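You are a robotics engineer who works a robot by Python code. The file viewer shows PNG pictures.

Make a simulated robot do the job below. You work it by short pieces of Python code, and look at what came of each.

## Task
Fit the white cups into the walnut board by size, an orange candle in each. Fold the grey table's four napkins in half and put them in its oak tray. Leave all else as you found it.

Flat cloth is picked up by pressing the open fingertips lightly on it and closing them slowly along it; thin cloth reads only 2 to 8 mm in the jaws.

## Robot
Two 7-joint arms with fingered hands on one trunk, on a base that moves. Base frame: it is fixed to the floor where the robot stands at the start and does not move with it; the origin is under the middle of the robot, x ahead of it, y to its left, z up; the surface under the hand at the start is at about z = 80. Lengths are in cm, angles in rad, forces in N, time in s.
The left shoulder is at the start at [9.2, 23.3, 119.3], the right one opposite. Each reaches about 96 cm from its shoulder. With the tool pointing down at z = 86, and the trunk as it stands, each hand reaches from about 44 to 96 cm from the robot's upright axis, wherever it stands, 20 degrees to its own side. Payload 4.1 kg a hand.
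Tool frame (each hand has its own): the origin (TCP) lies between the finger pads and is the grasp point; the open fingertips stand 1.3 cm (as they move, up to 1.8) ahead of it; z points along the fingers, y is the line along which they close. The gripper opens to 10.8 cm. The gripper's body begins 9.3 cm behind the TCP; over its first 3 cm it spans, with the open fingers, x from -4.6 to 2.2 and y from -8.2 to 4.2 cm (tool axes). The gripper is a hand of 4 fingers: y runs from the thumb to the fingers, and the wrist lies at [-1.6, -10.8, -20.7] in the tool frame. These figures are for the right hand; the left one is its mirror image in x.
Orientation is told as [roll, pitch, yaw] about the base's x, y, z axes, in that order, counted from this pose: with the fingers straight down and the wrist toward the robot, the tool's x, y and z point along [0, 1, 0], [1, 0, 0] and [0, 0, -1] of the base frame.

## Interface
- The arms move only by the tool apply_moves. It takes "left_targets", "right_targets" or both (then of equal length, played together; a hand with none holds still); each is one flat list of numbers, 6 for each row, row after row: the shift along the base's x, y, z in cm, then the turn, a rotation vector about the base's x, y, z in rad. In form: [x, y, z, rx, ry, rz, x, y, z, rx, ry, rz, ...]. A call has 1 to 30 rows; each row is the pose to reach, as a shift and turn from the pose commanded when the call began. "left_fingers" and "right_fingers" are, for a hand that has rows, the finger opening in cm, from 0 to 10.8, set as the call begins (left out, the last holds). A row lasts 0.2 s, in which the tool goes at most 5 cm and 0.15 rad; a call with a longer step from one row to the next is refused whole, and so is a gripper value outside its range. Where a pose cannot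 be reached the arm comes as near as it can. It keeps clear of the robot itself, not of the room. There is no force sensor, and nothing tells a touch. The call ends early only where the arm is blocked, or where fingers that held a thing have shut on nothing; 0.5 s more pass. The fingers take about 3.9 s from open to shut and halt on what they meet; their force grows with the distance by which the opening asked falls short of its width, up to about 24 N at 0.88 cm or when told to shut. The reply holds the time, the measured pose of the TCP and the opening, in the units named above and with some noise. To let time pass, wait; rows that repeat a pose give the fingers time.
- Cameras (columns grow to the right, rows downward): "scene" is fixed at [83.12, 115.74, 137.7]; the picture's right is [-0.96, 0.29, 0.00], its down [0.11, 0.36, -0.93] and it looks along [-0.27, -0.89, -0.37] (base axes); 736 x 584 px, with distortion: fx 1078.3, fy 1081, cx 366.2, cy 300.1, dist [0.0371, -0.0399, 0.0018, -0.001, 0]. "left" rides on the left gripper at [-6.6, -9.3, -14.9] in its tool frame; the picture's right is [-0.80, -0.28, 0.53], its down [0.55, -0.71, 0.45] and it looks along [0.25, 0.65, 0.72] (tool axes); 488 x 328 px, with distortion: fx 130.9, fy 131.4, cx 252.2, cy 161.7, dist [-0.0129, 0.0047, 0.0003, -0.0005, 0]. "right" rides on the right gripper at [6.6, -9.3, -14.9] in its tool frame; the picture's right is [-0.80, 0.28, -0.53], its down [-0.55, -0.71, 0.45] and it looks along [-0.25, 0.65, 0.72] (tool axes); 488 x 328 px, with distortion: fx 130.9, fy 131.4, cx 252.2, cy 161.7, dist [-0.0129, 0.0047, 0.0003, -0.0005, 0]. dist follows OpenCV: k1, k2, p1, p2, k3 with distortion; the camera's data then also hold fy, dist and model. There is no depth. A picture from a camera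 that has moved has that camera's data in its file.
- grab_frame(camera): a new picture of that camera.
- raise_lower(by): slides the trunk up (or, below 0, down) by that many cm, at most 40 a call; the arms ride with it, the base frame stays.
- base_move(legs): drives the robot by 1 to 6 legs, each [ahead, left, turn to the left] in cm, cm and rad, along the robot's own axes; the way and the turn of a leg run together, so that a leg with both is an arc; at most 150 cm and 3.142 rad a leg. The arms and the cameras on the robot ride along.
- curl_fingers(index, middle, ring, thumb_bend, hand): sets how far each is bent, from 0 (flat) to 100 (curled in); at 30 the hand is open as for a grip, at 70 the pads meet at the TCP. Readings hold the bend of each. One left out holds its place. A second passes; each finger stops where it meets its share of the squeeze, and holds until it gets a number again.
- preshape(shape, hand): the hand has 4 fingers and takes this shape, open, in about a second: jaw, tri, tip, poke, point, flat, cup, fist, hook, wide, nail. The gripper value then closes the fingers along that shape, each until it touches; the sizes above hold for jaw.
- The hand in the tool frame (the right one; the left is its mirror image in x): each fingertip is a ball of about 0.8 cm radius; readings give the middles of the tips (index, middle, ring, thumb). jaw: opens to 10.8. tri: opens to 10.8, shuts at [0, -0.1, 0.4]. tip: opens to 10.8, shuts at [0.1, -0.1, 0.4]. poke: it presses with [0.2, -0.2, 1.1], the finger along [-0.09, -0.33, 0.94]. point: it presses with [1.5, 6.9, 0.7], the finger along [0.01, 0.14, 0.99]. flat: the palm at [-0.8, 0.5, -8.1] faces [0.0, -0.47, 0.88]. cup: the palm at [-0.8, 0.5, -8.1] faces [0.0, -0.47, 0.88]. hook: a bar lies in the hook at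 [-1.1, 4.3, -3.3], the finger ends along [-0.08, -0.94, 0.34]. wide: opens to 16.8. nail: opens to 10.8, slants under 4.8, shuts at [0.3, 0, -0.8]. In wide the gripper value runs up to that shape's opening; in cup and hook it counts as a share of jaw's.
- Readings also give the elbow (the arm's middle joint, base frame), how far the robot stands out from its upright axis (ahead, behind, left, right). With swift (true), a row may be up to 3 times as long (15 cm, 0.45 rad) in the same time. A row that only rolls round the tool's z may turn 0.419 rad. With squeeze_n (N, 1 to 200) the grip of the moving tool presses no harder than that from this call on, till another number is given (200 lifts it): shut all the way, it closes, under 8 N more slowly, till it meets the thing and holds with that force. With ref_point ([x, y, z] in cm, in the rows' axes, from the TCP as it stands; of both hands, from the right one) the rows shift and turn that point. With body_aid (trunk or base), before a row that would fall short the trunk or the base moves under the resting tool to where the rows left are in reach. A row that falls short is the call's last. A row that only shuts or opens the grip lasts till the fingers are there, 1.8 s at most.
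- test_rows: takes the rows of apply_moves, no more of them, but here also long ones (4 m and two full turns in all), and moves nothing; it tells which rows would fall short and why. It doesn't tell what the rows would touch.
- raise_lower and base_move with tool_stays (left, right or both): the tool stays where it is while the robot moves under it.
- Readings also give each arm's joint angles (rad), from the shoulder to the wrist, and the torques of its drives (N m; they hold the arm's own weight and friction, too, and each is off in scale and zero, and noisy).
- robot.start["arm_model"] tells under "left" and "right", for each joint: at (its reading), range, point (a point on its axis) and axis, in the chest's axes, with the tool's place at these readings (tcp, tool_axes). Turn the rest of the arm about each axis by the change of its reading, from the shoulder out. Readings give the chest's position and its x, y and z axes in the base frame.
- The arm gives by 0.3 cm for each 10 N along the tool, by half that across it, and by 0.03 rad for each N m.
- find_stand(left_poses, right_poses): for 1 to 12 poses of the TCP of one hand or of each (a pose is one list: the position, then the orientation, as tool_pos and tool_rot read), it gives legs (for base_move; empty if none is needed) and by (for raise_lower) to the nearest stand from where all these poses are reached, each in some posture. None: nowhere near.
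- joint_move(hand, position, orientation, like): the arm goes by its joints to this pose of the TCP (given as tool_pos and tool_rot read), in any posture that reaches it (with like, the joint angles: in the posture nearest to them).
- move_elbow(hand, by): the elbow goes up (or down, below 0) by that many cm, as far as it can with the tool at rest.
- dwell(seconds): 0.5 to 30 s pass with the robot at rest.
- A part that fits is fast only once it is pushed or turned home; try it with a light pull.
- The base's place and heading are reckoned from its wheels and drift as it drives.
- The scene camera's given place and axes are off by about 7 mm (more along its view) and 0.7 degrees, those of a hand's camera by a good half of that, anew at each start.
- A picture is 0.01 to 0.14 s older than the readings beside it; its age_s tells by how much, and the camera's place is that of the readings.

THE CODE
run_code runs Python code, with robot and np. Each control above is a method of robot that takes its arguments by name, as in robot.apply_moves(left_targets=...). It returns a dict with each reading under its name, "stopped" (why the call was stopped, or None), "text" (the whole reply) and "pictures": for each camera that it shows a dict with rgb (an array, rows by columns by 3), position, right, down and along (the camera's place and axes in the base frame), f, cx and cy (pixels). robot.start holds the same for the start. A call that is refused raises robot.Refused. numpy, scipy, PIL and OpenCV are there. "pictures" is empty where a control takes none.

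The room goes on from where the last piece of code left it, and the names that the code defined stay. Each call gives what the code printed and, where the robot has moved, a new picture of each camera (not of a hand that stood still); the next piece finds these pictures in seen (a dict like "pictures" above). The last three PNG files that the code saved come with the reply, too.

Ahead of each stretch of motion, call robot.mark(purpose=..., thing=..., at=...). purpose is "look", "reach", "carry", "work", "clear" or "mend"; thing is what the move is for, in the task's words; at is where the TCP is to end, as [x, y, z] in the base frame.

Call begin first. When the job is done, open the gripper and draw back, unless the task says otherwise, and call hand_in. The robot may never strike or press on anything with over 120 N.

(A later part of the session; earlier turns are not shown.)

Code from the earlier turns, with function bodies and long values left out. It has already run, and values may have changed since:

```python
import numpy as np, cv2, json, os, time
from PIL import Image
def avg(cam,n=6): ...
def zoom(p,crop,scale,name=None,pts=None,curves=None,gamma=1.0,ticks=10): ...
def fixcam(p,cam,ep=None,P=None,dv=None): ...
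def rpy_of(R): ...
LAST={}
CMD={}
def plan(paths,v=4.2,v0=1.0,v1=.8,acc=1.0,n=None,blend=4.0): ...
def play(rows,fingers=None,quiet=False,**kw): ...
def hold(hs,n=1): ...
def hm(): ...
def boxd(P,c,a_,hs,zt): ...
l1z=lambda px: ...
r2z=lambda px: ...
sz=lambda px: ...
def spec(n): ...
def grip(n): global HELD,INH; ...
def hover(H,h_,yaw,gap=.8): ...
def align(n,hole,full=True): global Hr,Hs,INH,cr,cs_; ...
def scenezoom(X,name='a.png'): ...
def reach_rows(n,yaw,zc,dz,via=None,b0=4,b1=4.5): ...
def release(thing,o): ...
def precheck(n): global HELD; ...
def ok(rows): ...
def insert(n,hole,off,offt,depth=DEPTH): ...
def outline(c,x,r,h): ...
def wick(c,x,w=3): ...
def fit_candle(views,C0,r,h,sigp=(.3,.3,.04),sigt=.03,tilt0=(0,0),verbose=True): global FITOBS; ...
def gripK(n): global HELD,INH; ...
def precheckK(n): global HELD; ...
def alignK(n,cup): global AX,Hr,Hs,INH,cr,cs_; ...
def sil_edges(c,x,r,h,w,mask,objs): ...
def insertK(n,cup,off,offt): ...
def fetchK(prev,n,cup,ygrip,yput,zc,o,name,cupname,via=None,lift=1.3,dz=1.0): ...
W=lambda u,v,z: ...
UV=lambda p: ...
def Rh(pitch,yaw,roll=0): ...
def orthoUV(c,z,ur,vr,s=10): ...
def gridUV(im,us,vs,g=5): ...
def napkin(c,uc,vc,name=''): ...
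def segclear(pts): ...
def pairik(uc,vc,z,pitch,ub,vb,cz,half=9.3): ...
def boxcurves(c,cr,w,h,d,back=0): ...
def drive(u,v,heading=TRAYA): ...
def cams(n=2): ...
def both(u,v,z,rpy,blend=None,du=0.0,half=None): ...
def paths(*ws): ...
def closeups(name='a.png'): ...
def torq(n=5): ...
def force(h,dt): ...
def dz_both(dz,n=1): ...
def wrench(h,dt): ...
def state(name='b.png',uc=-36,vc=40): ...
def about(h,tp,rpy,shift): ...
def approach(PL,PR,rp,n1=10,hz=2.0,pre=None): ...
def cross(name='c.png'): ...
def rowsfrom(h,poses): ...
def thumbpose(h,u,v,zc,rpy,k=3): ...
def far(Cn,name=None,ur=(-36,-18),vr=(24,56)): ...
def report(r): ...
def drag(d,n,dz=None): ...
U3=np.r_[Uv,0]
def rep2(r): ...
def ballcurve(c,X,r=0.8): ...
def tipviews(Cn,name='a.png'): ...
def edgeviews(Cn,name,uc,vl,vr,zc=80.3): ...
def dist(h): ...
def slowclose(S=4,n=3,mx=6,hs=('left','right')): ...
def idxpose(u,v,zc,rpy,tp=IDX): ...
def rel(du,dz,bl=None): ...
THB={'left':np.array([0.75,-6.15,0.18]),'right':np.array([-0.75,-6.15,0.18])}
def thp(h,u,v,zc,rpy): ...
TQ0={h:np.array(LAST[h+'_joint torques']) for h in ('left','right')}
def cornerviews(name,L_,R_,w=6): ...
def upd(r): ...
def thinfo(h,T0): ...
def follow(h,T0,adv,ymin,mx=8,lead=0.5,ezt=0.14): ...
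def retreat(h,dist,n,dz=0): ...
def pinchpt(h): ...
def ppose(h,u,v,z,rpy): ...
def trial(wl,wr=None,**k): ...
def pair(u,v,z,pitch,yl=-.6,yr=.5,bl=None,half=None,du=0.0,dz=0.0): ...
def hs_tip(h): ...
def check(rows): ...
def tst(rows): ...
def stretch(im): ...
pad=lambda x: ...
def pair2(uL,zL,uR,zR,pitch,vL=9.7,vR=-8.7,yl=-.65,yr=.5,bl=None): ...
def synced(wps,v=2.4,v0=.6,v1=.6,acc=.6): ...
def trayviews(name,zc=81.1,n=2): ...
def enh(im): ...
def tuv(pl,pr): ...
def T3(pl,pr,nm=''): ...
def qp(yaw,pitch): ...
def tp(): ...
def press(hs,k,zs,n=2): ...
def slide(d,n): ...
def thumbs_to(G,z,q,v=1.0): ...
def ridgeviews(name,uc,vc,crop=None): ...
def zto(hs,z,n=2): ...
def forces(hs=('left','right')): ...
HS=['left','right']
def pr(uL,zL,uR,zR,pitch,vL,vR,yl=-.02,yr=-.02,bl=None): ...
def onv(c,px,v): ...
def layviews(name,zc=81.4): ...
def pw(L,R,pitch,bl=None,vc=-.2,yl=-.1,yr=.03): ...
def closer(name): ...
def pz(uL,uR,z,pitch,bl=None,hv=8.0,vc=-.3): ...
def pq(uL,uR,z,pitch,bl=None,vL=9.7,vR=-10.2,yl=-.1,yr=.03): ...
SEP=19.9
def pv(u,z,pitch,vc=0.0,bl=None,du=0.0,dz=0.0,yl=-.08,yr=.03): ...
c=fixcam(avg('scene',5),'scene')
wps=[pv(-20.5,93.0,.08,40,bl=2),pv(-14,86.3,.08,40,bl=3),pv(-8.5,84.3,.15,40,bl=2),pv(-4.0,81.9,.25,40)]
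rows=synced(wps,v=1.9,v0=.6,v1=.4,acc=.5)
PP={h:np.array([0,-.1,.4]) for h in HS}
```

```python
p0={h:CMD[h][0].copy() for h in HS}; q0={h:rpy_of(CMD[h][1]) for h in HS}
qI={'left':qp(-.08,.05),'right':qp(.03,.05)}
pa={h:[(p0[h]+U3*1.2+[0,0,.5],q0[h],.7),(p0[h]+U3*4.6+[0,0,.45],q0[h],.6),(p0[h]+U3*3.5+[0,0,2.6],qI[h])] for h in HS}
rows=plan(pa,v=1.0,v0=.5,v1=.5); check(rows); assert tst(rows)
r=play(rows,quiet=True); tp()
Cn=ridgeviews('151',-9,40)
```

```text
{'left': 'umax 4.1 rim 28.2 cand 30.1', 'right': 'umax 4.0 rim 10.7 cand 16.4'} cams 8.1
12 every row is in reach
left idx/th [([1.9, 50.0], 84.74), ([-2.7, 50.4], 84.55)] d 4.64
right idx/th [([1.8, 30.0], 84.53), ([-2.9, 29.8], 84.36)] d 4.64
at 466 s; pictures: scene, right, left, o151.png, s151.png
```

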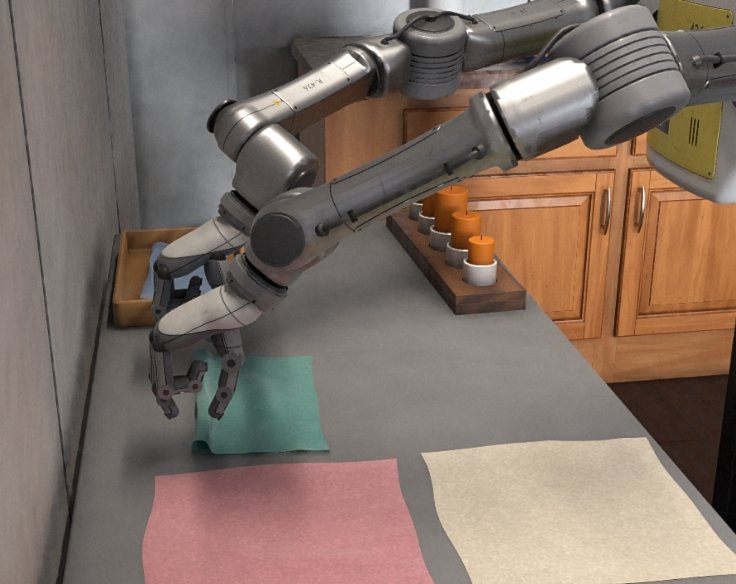

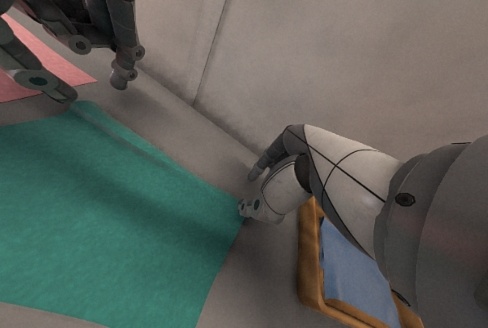

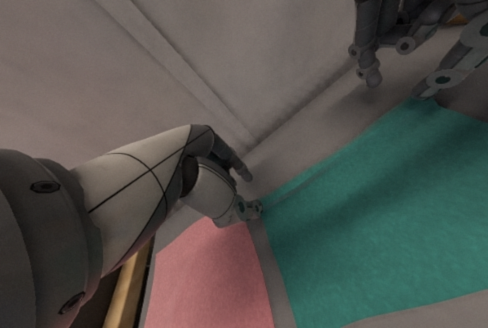

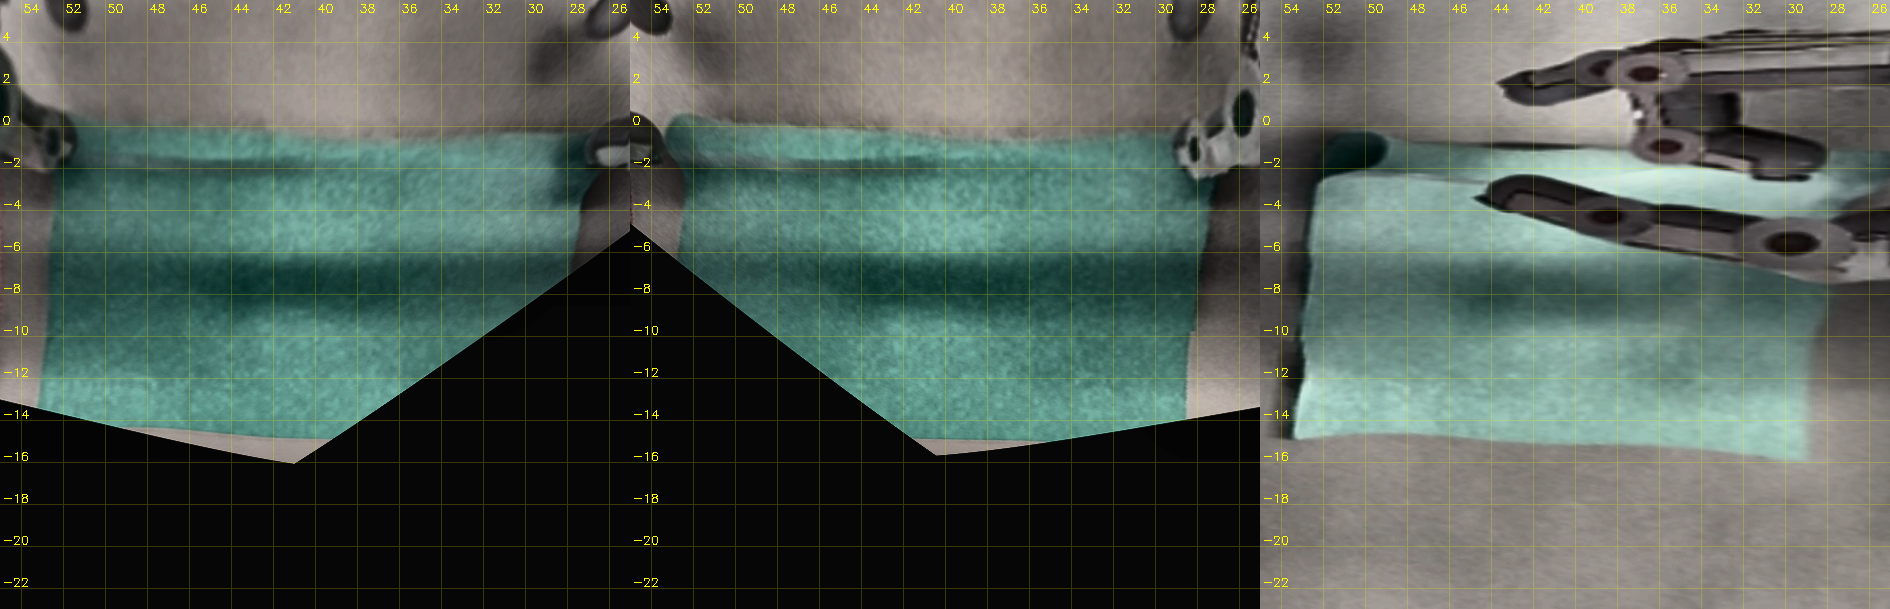

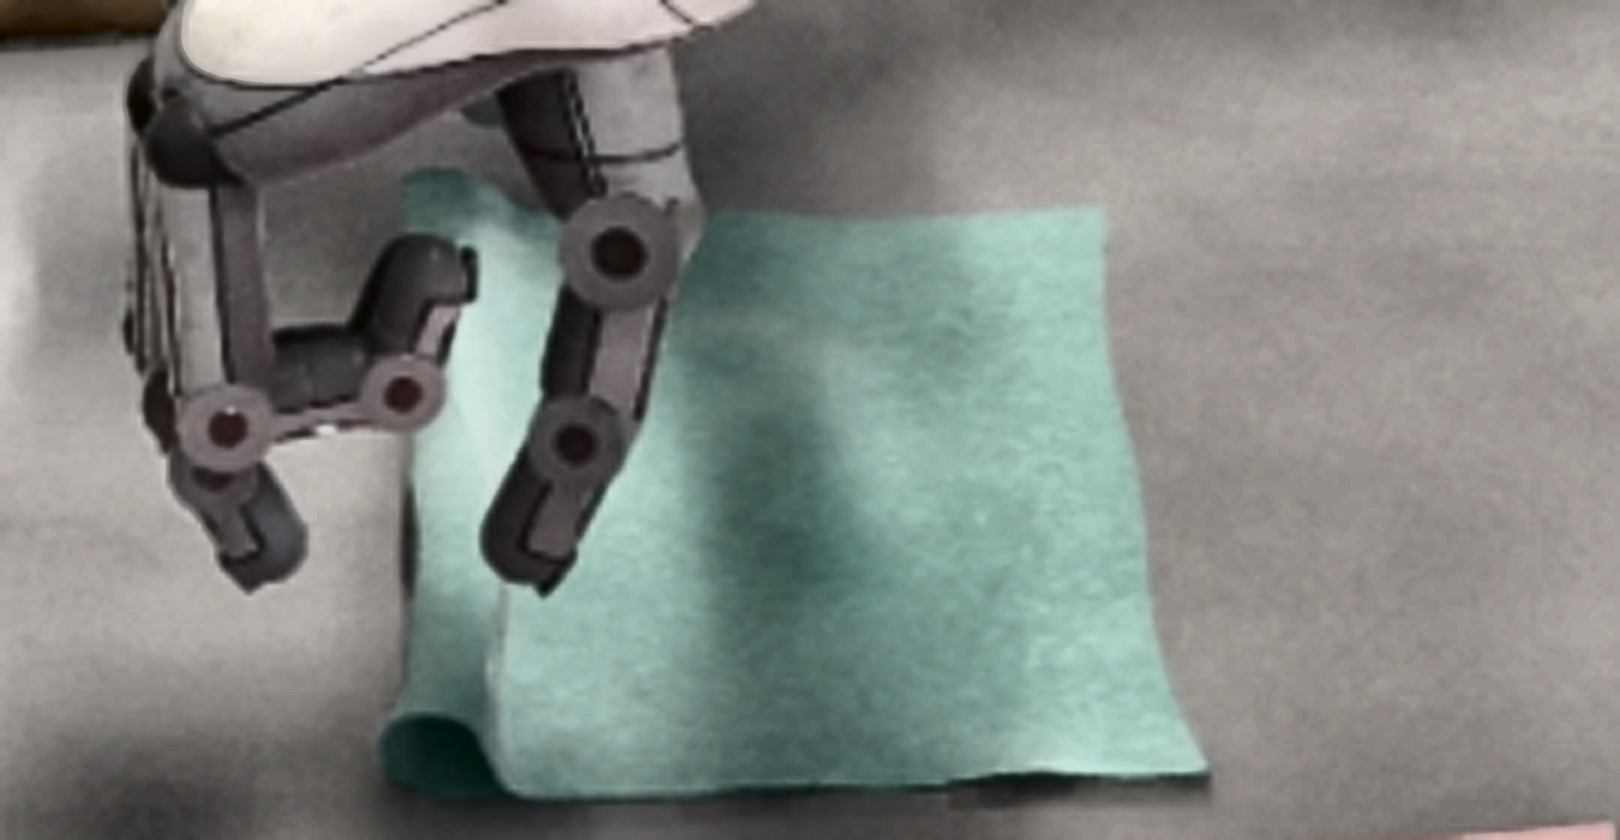

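```python
G={'left':50.3,'right':29.9}
def tq(h,u,z,bl=None): 
    o=(thumbpose(h,u,G[h],z,qI[h]),qI[h]); return o+((bl,) if bl else ())
pa={h:[tq(h,-4.4,82.6,.8),tq(h,-4.2,81.3,.3),tq(h,-0.6,81.3)] for h in HS}
rows=plan(pa,v=.7,v0=.6,v1=.3); check(rows); assert tst(rows)
robot.mark(purpose='work',thing='green napkin',at=pa['left'][-1][0].round(1).tolist())
r=play(rows,quiet=True); tp()
Cn=ridgeviews('152',-9,40)
```

```text
{'left': 'umax 6.2 rim 28.4 cand 32.8', 'right': 'umax 6.2 rim 10.7 cand 21.7'} cams 7.8
11 right hand would fall short: row 10, 11 (row 10: joint 4 at its end (1 is at the shoulder); short by 0.6 cm and 0.0 rad; another posture of the arm reaches the last pose; with body_aid the robot looks for a place from which the rows are in reach)
Traceback (most recent call last):
  File "code179", line 5, in <module>
    rows=plan(pa,v=.7,v0=.6,v1=.3); check(rows); assert tst(rows)
                                                        ~~~^^^^^^
AssertionError
at 466 s; pictures: scene
```

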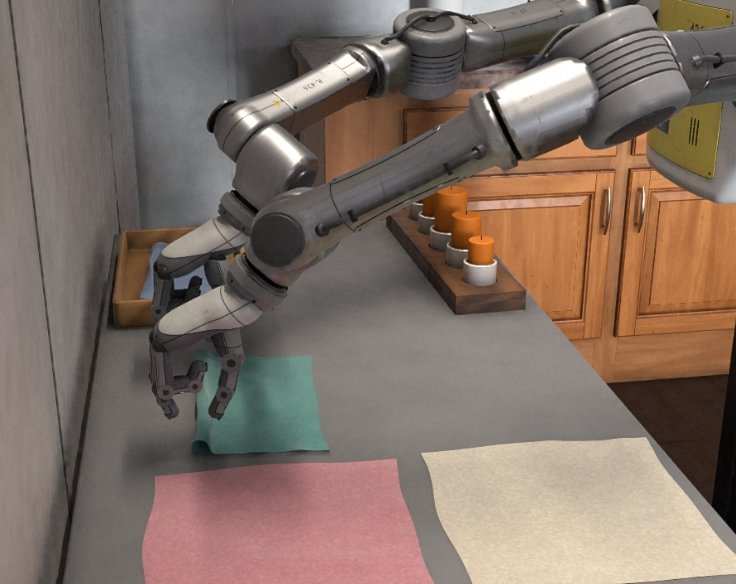

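```python
qI={'left':qp(-.08,.17),'right':qp(.03,.17)}
pa={h:[tq(h,-4.4,82.6,.8),tq(h,-4.2,81.3,.3),tq(h,-0.6,81.3)] for h in HS}
rows=plan(pa,v=.7,v0=.6,v1=.3); check(rows); assert tst(rows)
robot.mark(purpose='work',thing='green napkin',at=pa['left'][-1][0].round(1).tolist())
r=play(rows,quiet=True); tp()
Cn=ridgeviews('152',-9,40)
```

```text
{'left': 'umax 5.4 rim 28.0 cand 31.5', 'right': 'umax 5.5 rim 10.8 cand 19.2'} cams 7.8
13 every row is in reach
left idx/th [([4.0, 49.9], 82.1), ([-0.6, 50.4], 81.35)] d 4.64
right idx/th [([3.9, 30.0], 82.06), ([-0.7, 29.8], 81.34)] d 4.64
at 470 s; pictures: scene, right, left, o152.png, s152.png
```

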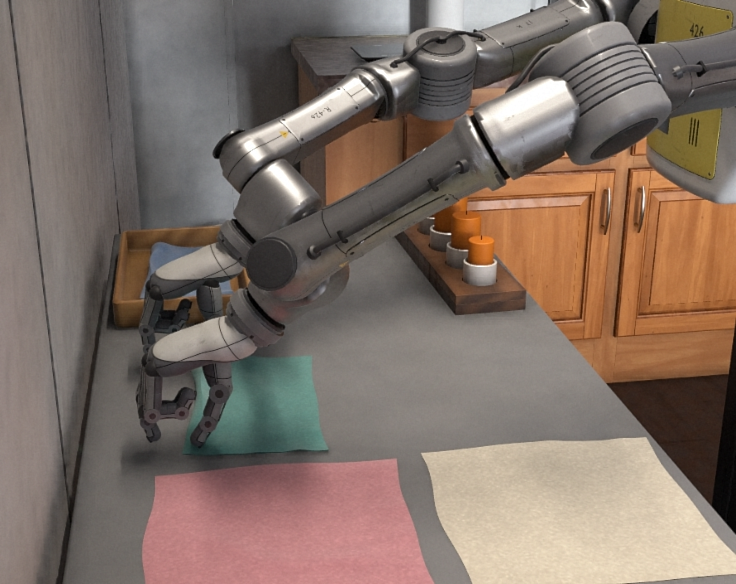

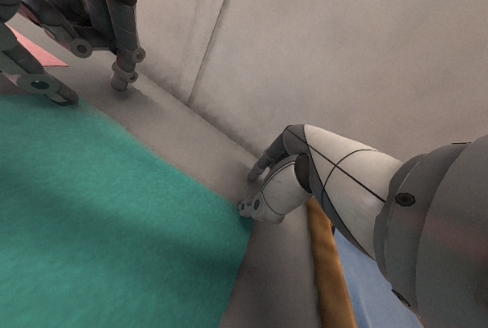

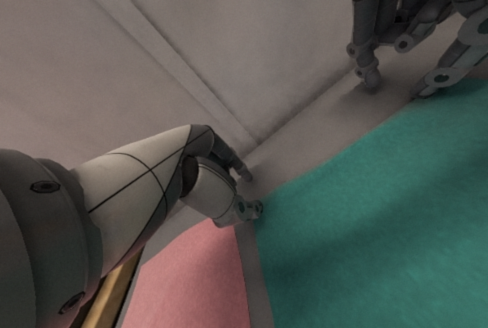

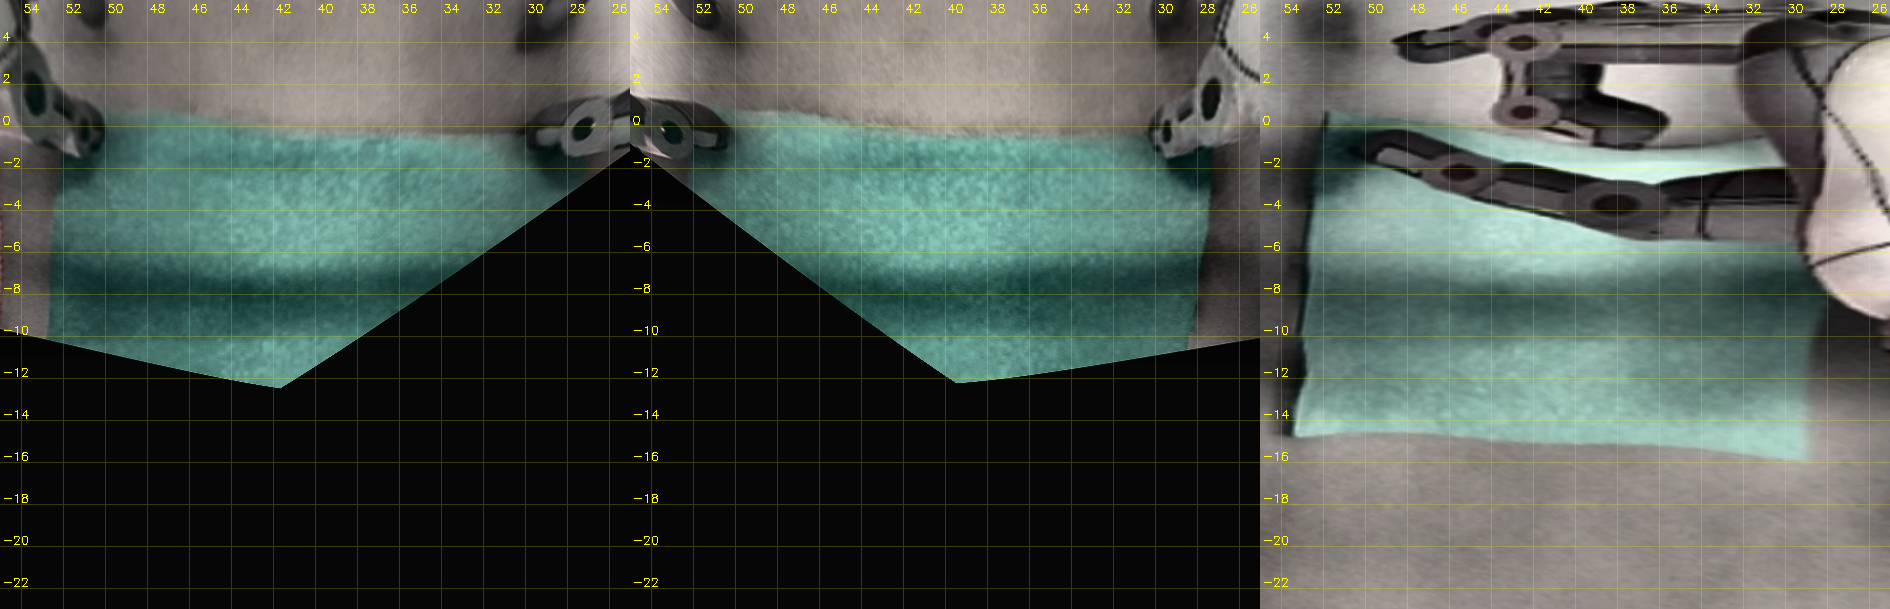

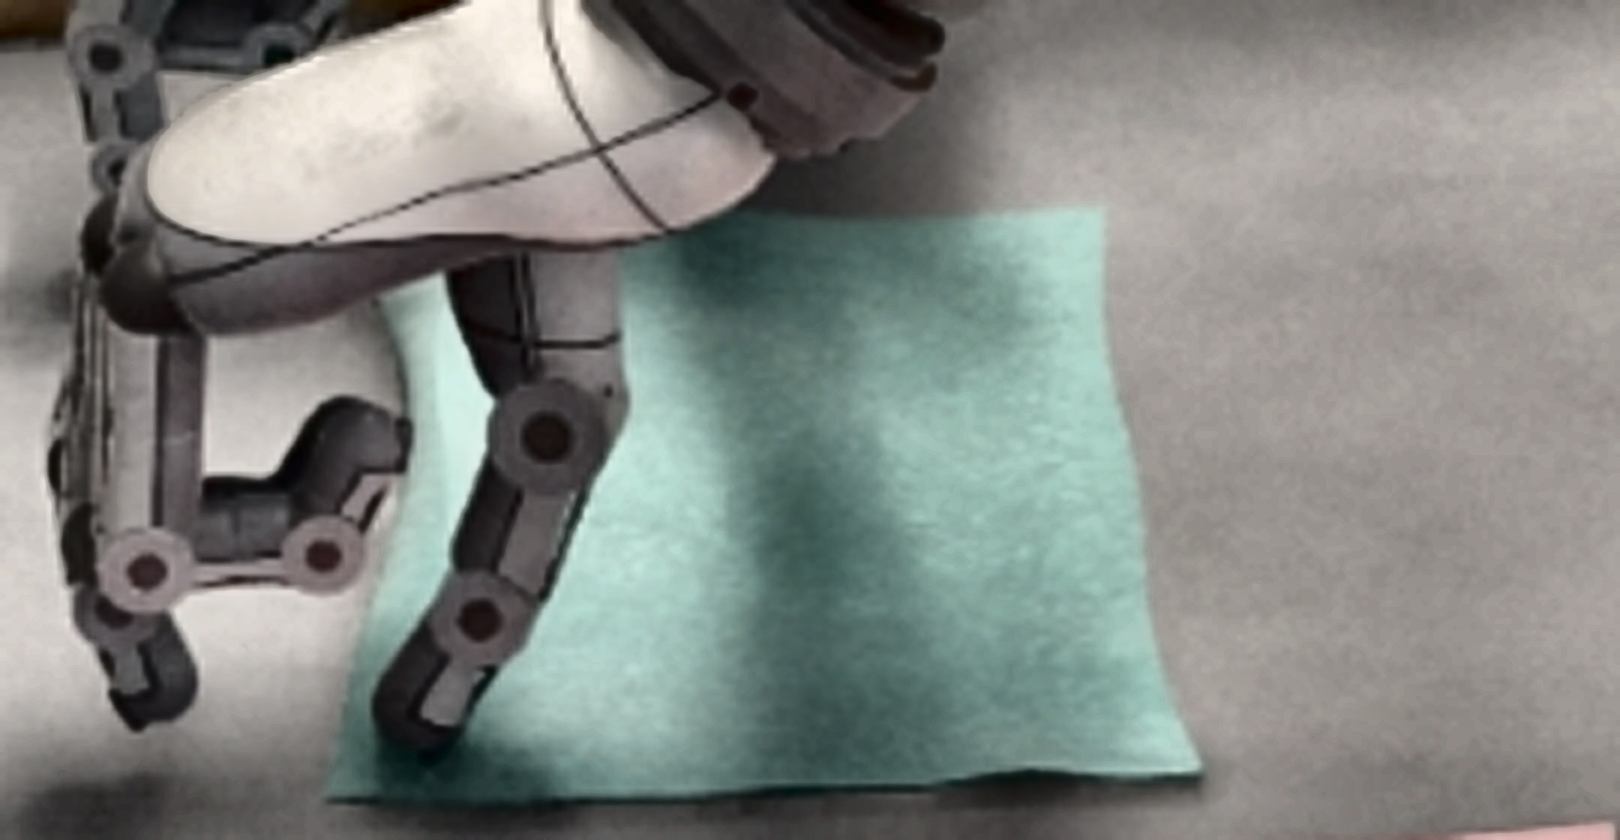

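```python
qH={'left':qp(-.05,-.02),'right':qp(.02,-.02)}
C={'left':(-1.55,50.2),'right':(-2.2,30.0)}
robot.mark(purpose='reach',thing='green napkin',at=W(-1.55,50.2,81.5).round(1).tolist())
pa={h:[(CMD[h][0]+[0,0,1.6]-U3*.5,qI[h],.8),(W(C[h][0],C[h][1],83.3),qH[h],.8),(W(C[h][0],C[h][1],82.3),qH[h])] for h in HS}
rows=plan(pa,v=1.1,v0=.6,v1=.4); check(rows); assert tst(rows)
r=play(rows,{'left':5.0,'right':5.0},quiet=True); tp()
for h in C: TQ0[h]=np.array(LAST[h+'_joint torques'])
Cn=ridgeviews('153',-9,40)
```

```text
{'left': 'umax 5.2 rim 28.3 cand 33.8', 'right': 'umax 5.2 rim 10.7 cand 22.3'} cams 7.7
8 every row is in reach
left idx/th [([1.6, 50.1], 81.93), ([-4.8, 50.7], 82.09)] d 6.39
right idx/th [([0.9, 30.0], 81.78), ([-5.6, 29.7], 81.98)] d 6.43
at 472 s; pictures: scene, right, left, o153.png, s153.png
```

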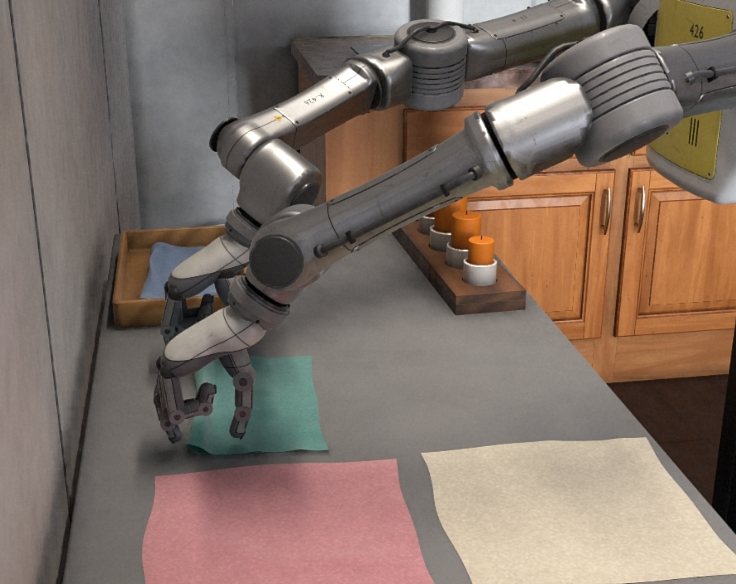

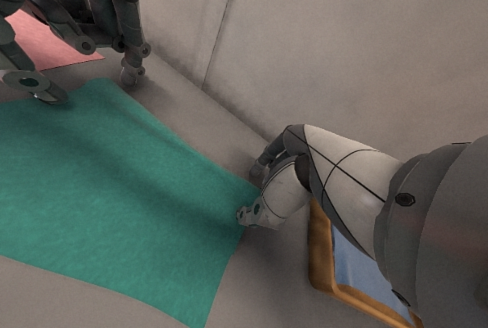

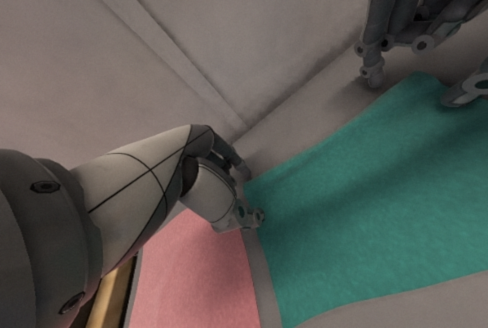

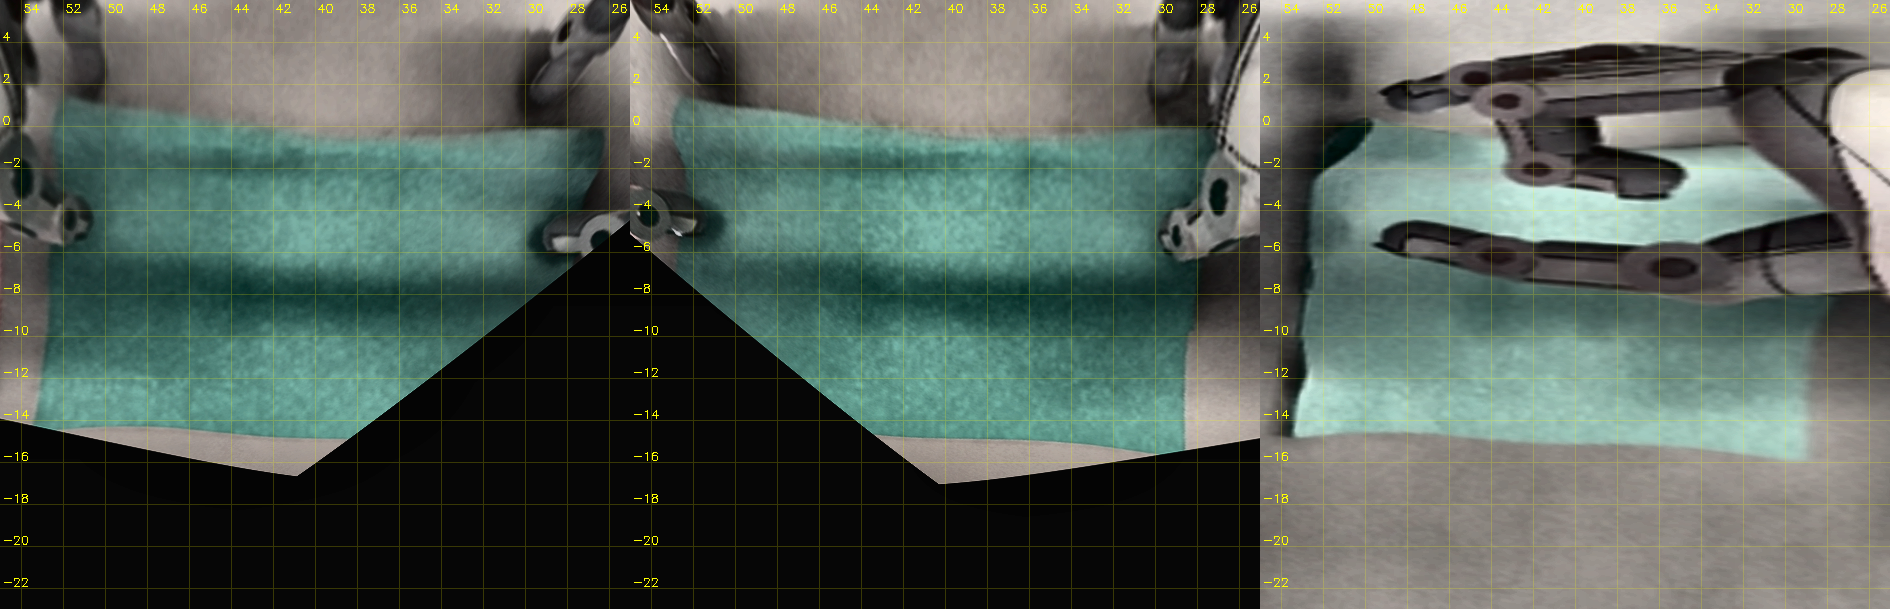

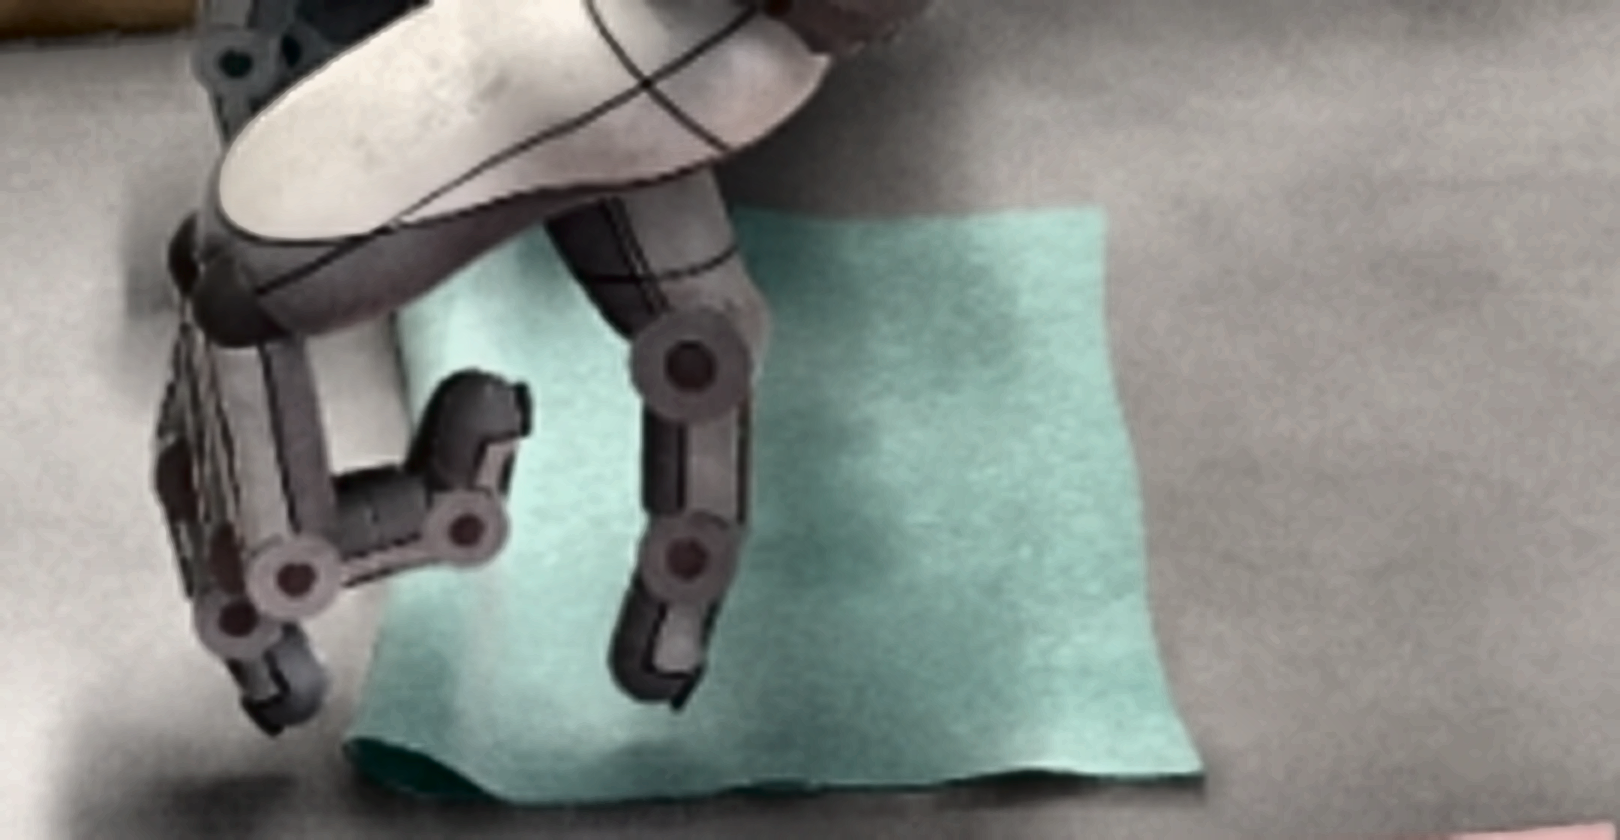

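```python
import inspect
print(tp())
print(CMD)
```

```text
left idx/th [([1.6, 50.1], 81.93), ([-4.8, 50.7], 82.09)] d 6.39
right idx/th [([0.9, 30.0], 81.78), ([-5.6, 29.7], 81.98)] d 6.43
None
{'left': (array([70.385 , 11.2872, 82.3   ]), array([[ 0.16479112,  0.98612863, -0.01985454],
       [ 0.98632796, -0.16477846,  0.00228345],
       [-0.00101982, -0.01995938, -0.99980027]])), 'right': (array([67.4106, -8.7032, 82.3   ]), array([[ 0.09535925,  0.99524498, -0.01985032],
       [ 0.99544283, -0.09533178,  0.00232795],
       [ 0.00042452, -0.01998185, -0.99980025]]))}
at 472 s; pictures: none, as the robot has not moved
```

```python
print(SEP,PP,THB)
Cn=ridgeviews('154',-5,40.2)
tipviews(Cn,'t154.png')
```

```text
19.9 {'left': array([ 0. , -0.1,  0.4]), 'right': array([ 0. , -0.1,  0.4])} {'left': array([ 0.75, -6.15,  0.18]), 'right': array([-0.75, -6.15,  0.18])}
at 472 s; pictures: o154.png, s154.png, t154.png
```

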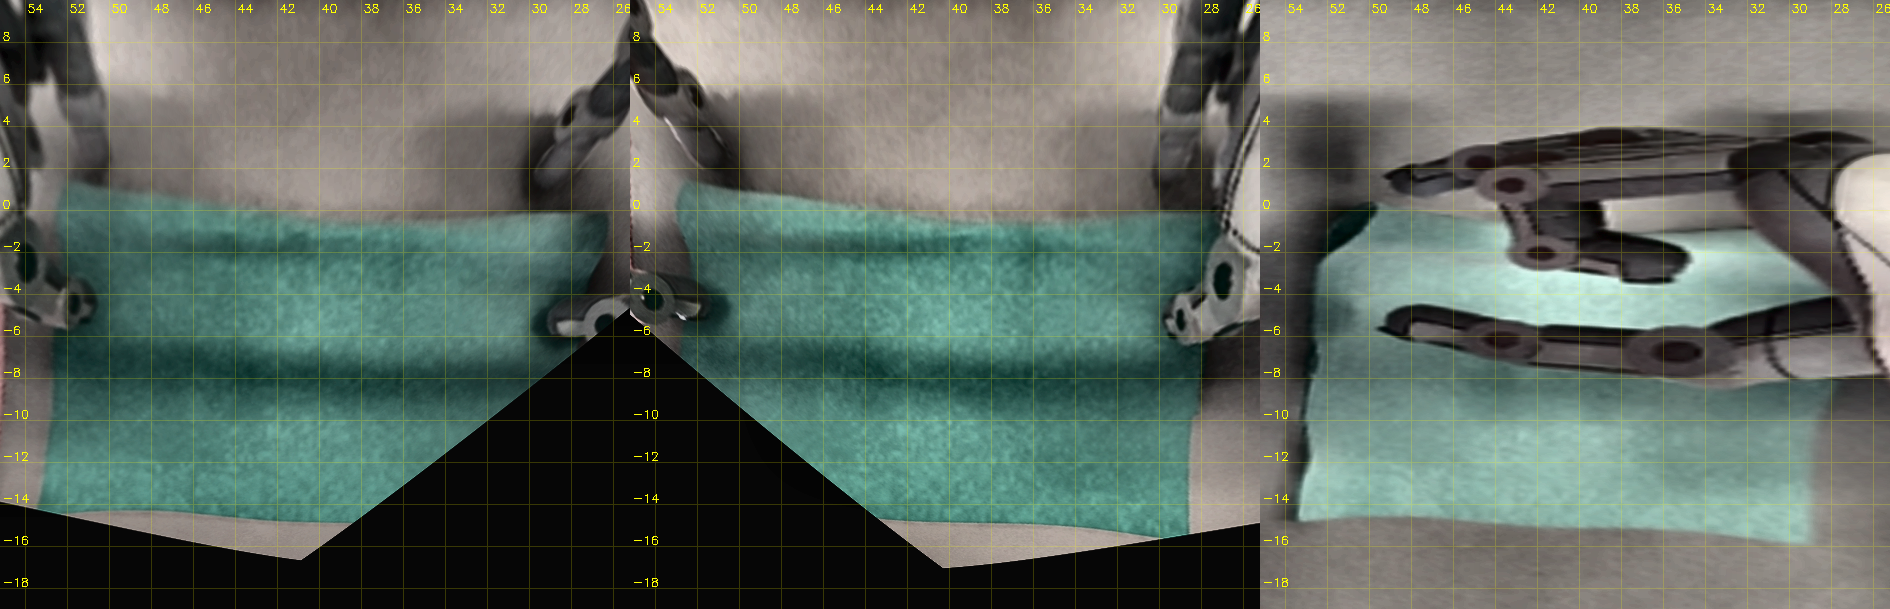

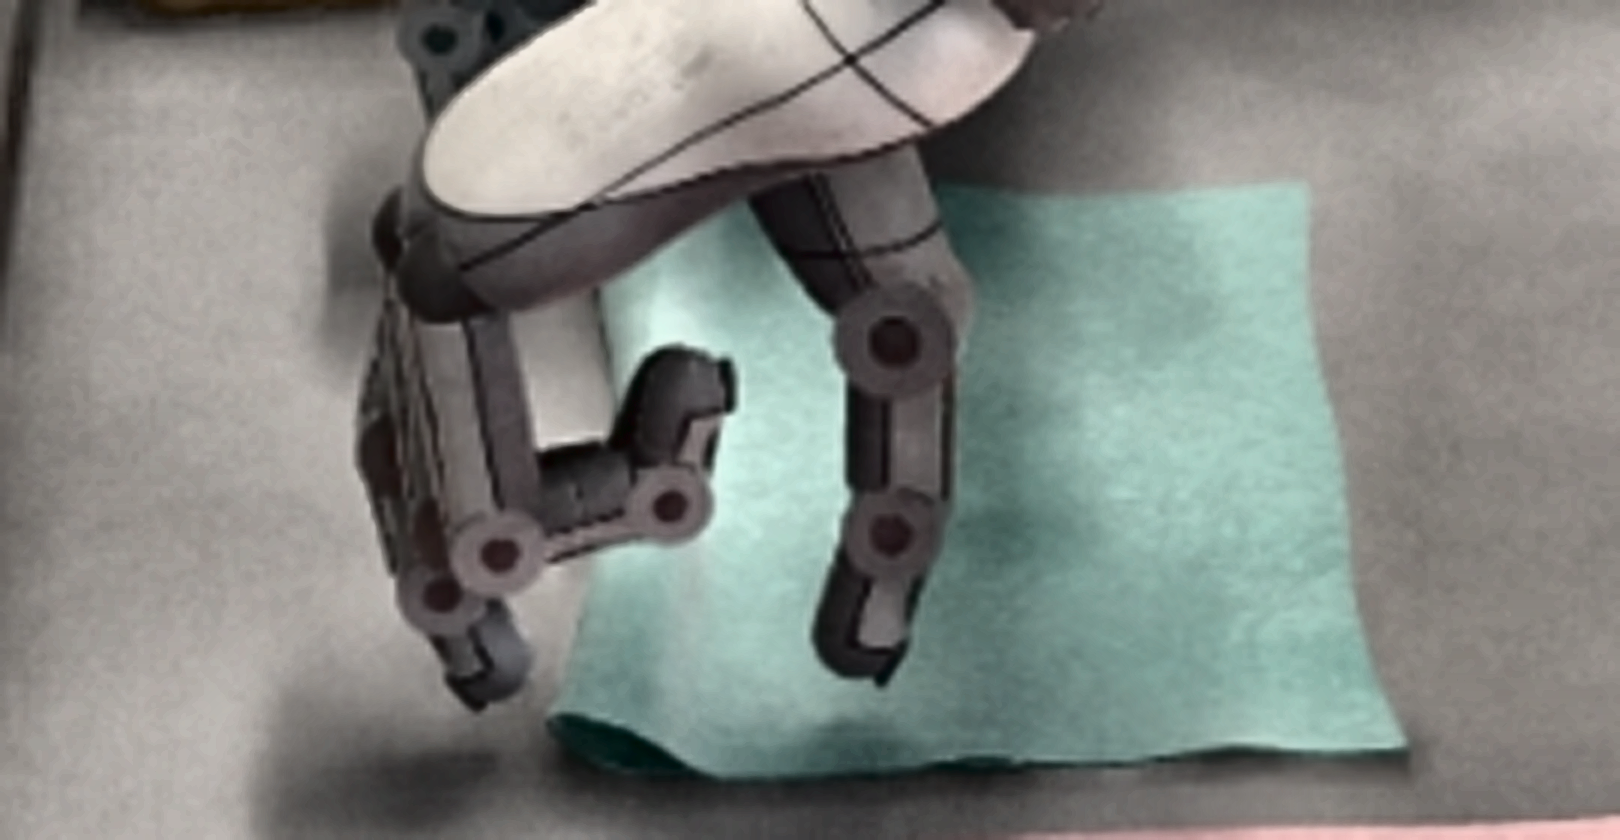

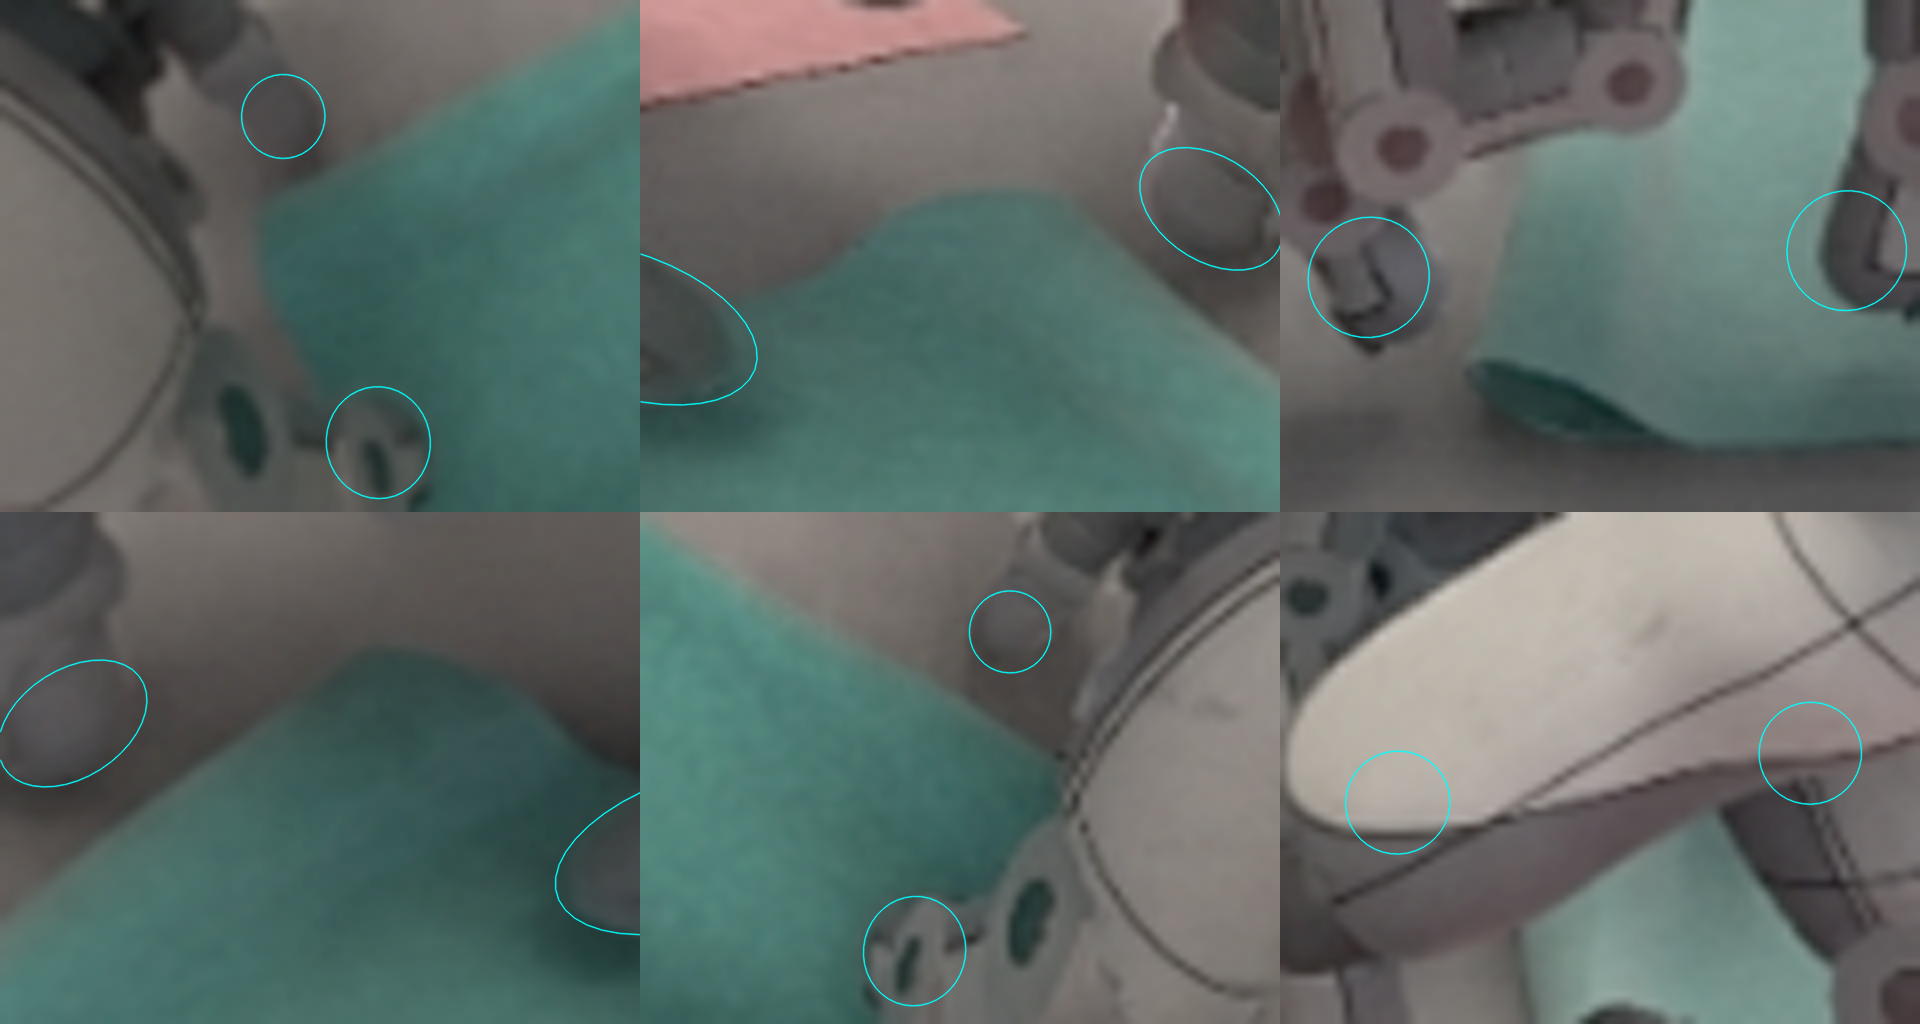

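```python
robot.mark(purpose='reach',thing='green napkin',at=[float(x) for x in np.r_[CMD['left'][0][:2],81.45].round(1)])
r=play(zto(HS,81.45,2),quiet=True); forces(); tp()
r=play(hold(HS,1),{'left':1.7,'right':1.7},quiet=True,squeeze_n=6.5); forces(); tp()
Cn=ridgeviews('155',-5,40.2)
tipviews(Cn,'t155.png')
```

```text
left ez 0.09 open 4.98 F [ 0.1 -0.4 -0.6]
   right ez -0.01 open 5.03 F [1.8 2.  1.4]
left idx/th [([1.5, 50.1], 81.1), ([-4.8, 50.7], 81.26)] d 6.39
right idx/th [([0.9, 30.1], 80.97), ([-5.5, 29.7], 81.17)] d 6.43
   left ez 0.04 open 1.5 F [-3.7 -0.3  0.8]
   right ez -0.01 open 1.93 F [ 2.5  1.7 -0.1]
left idx/th [([-0.5, 50.1], 81.19), ([-2.9, 50.3], 81.22)] d 2.45
right idx/th [([-1.3, 30.1], 81.19), ([-3.6, 30.0], 81.22)] d 2.29
at 475 s; pictures: scene, right, left, o155.png, s155.png, t155.png
```

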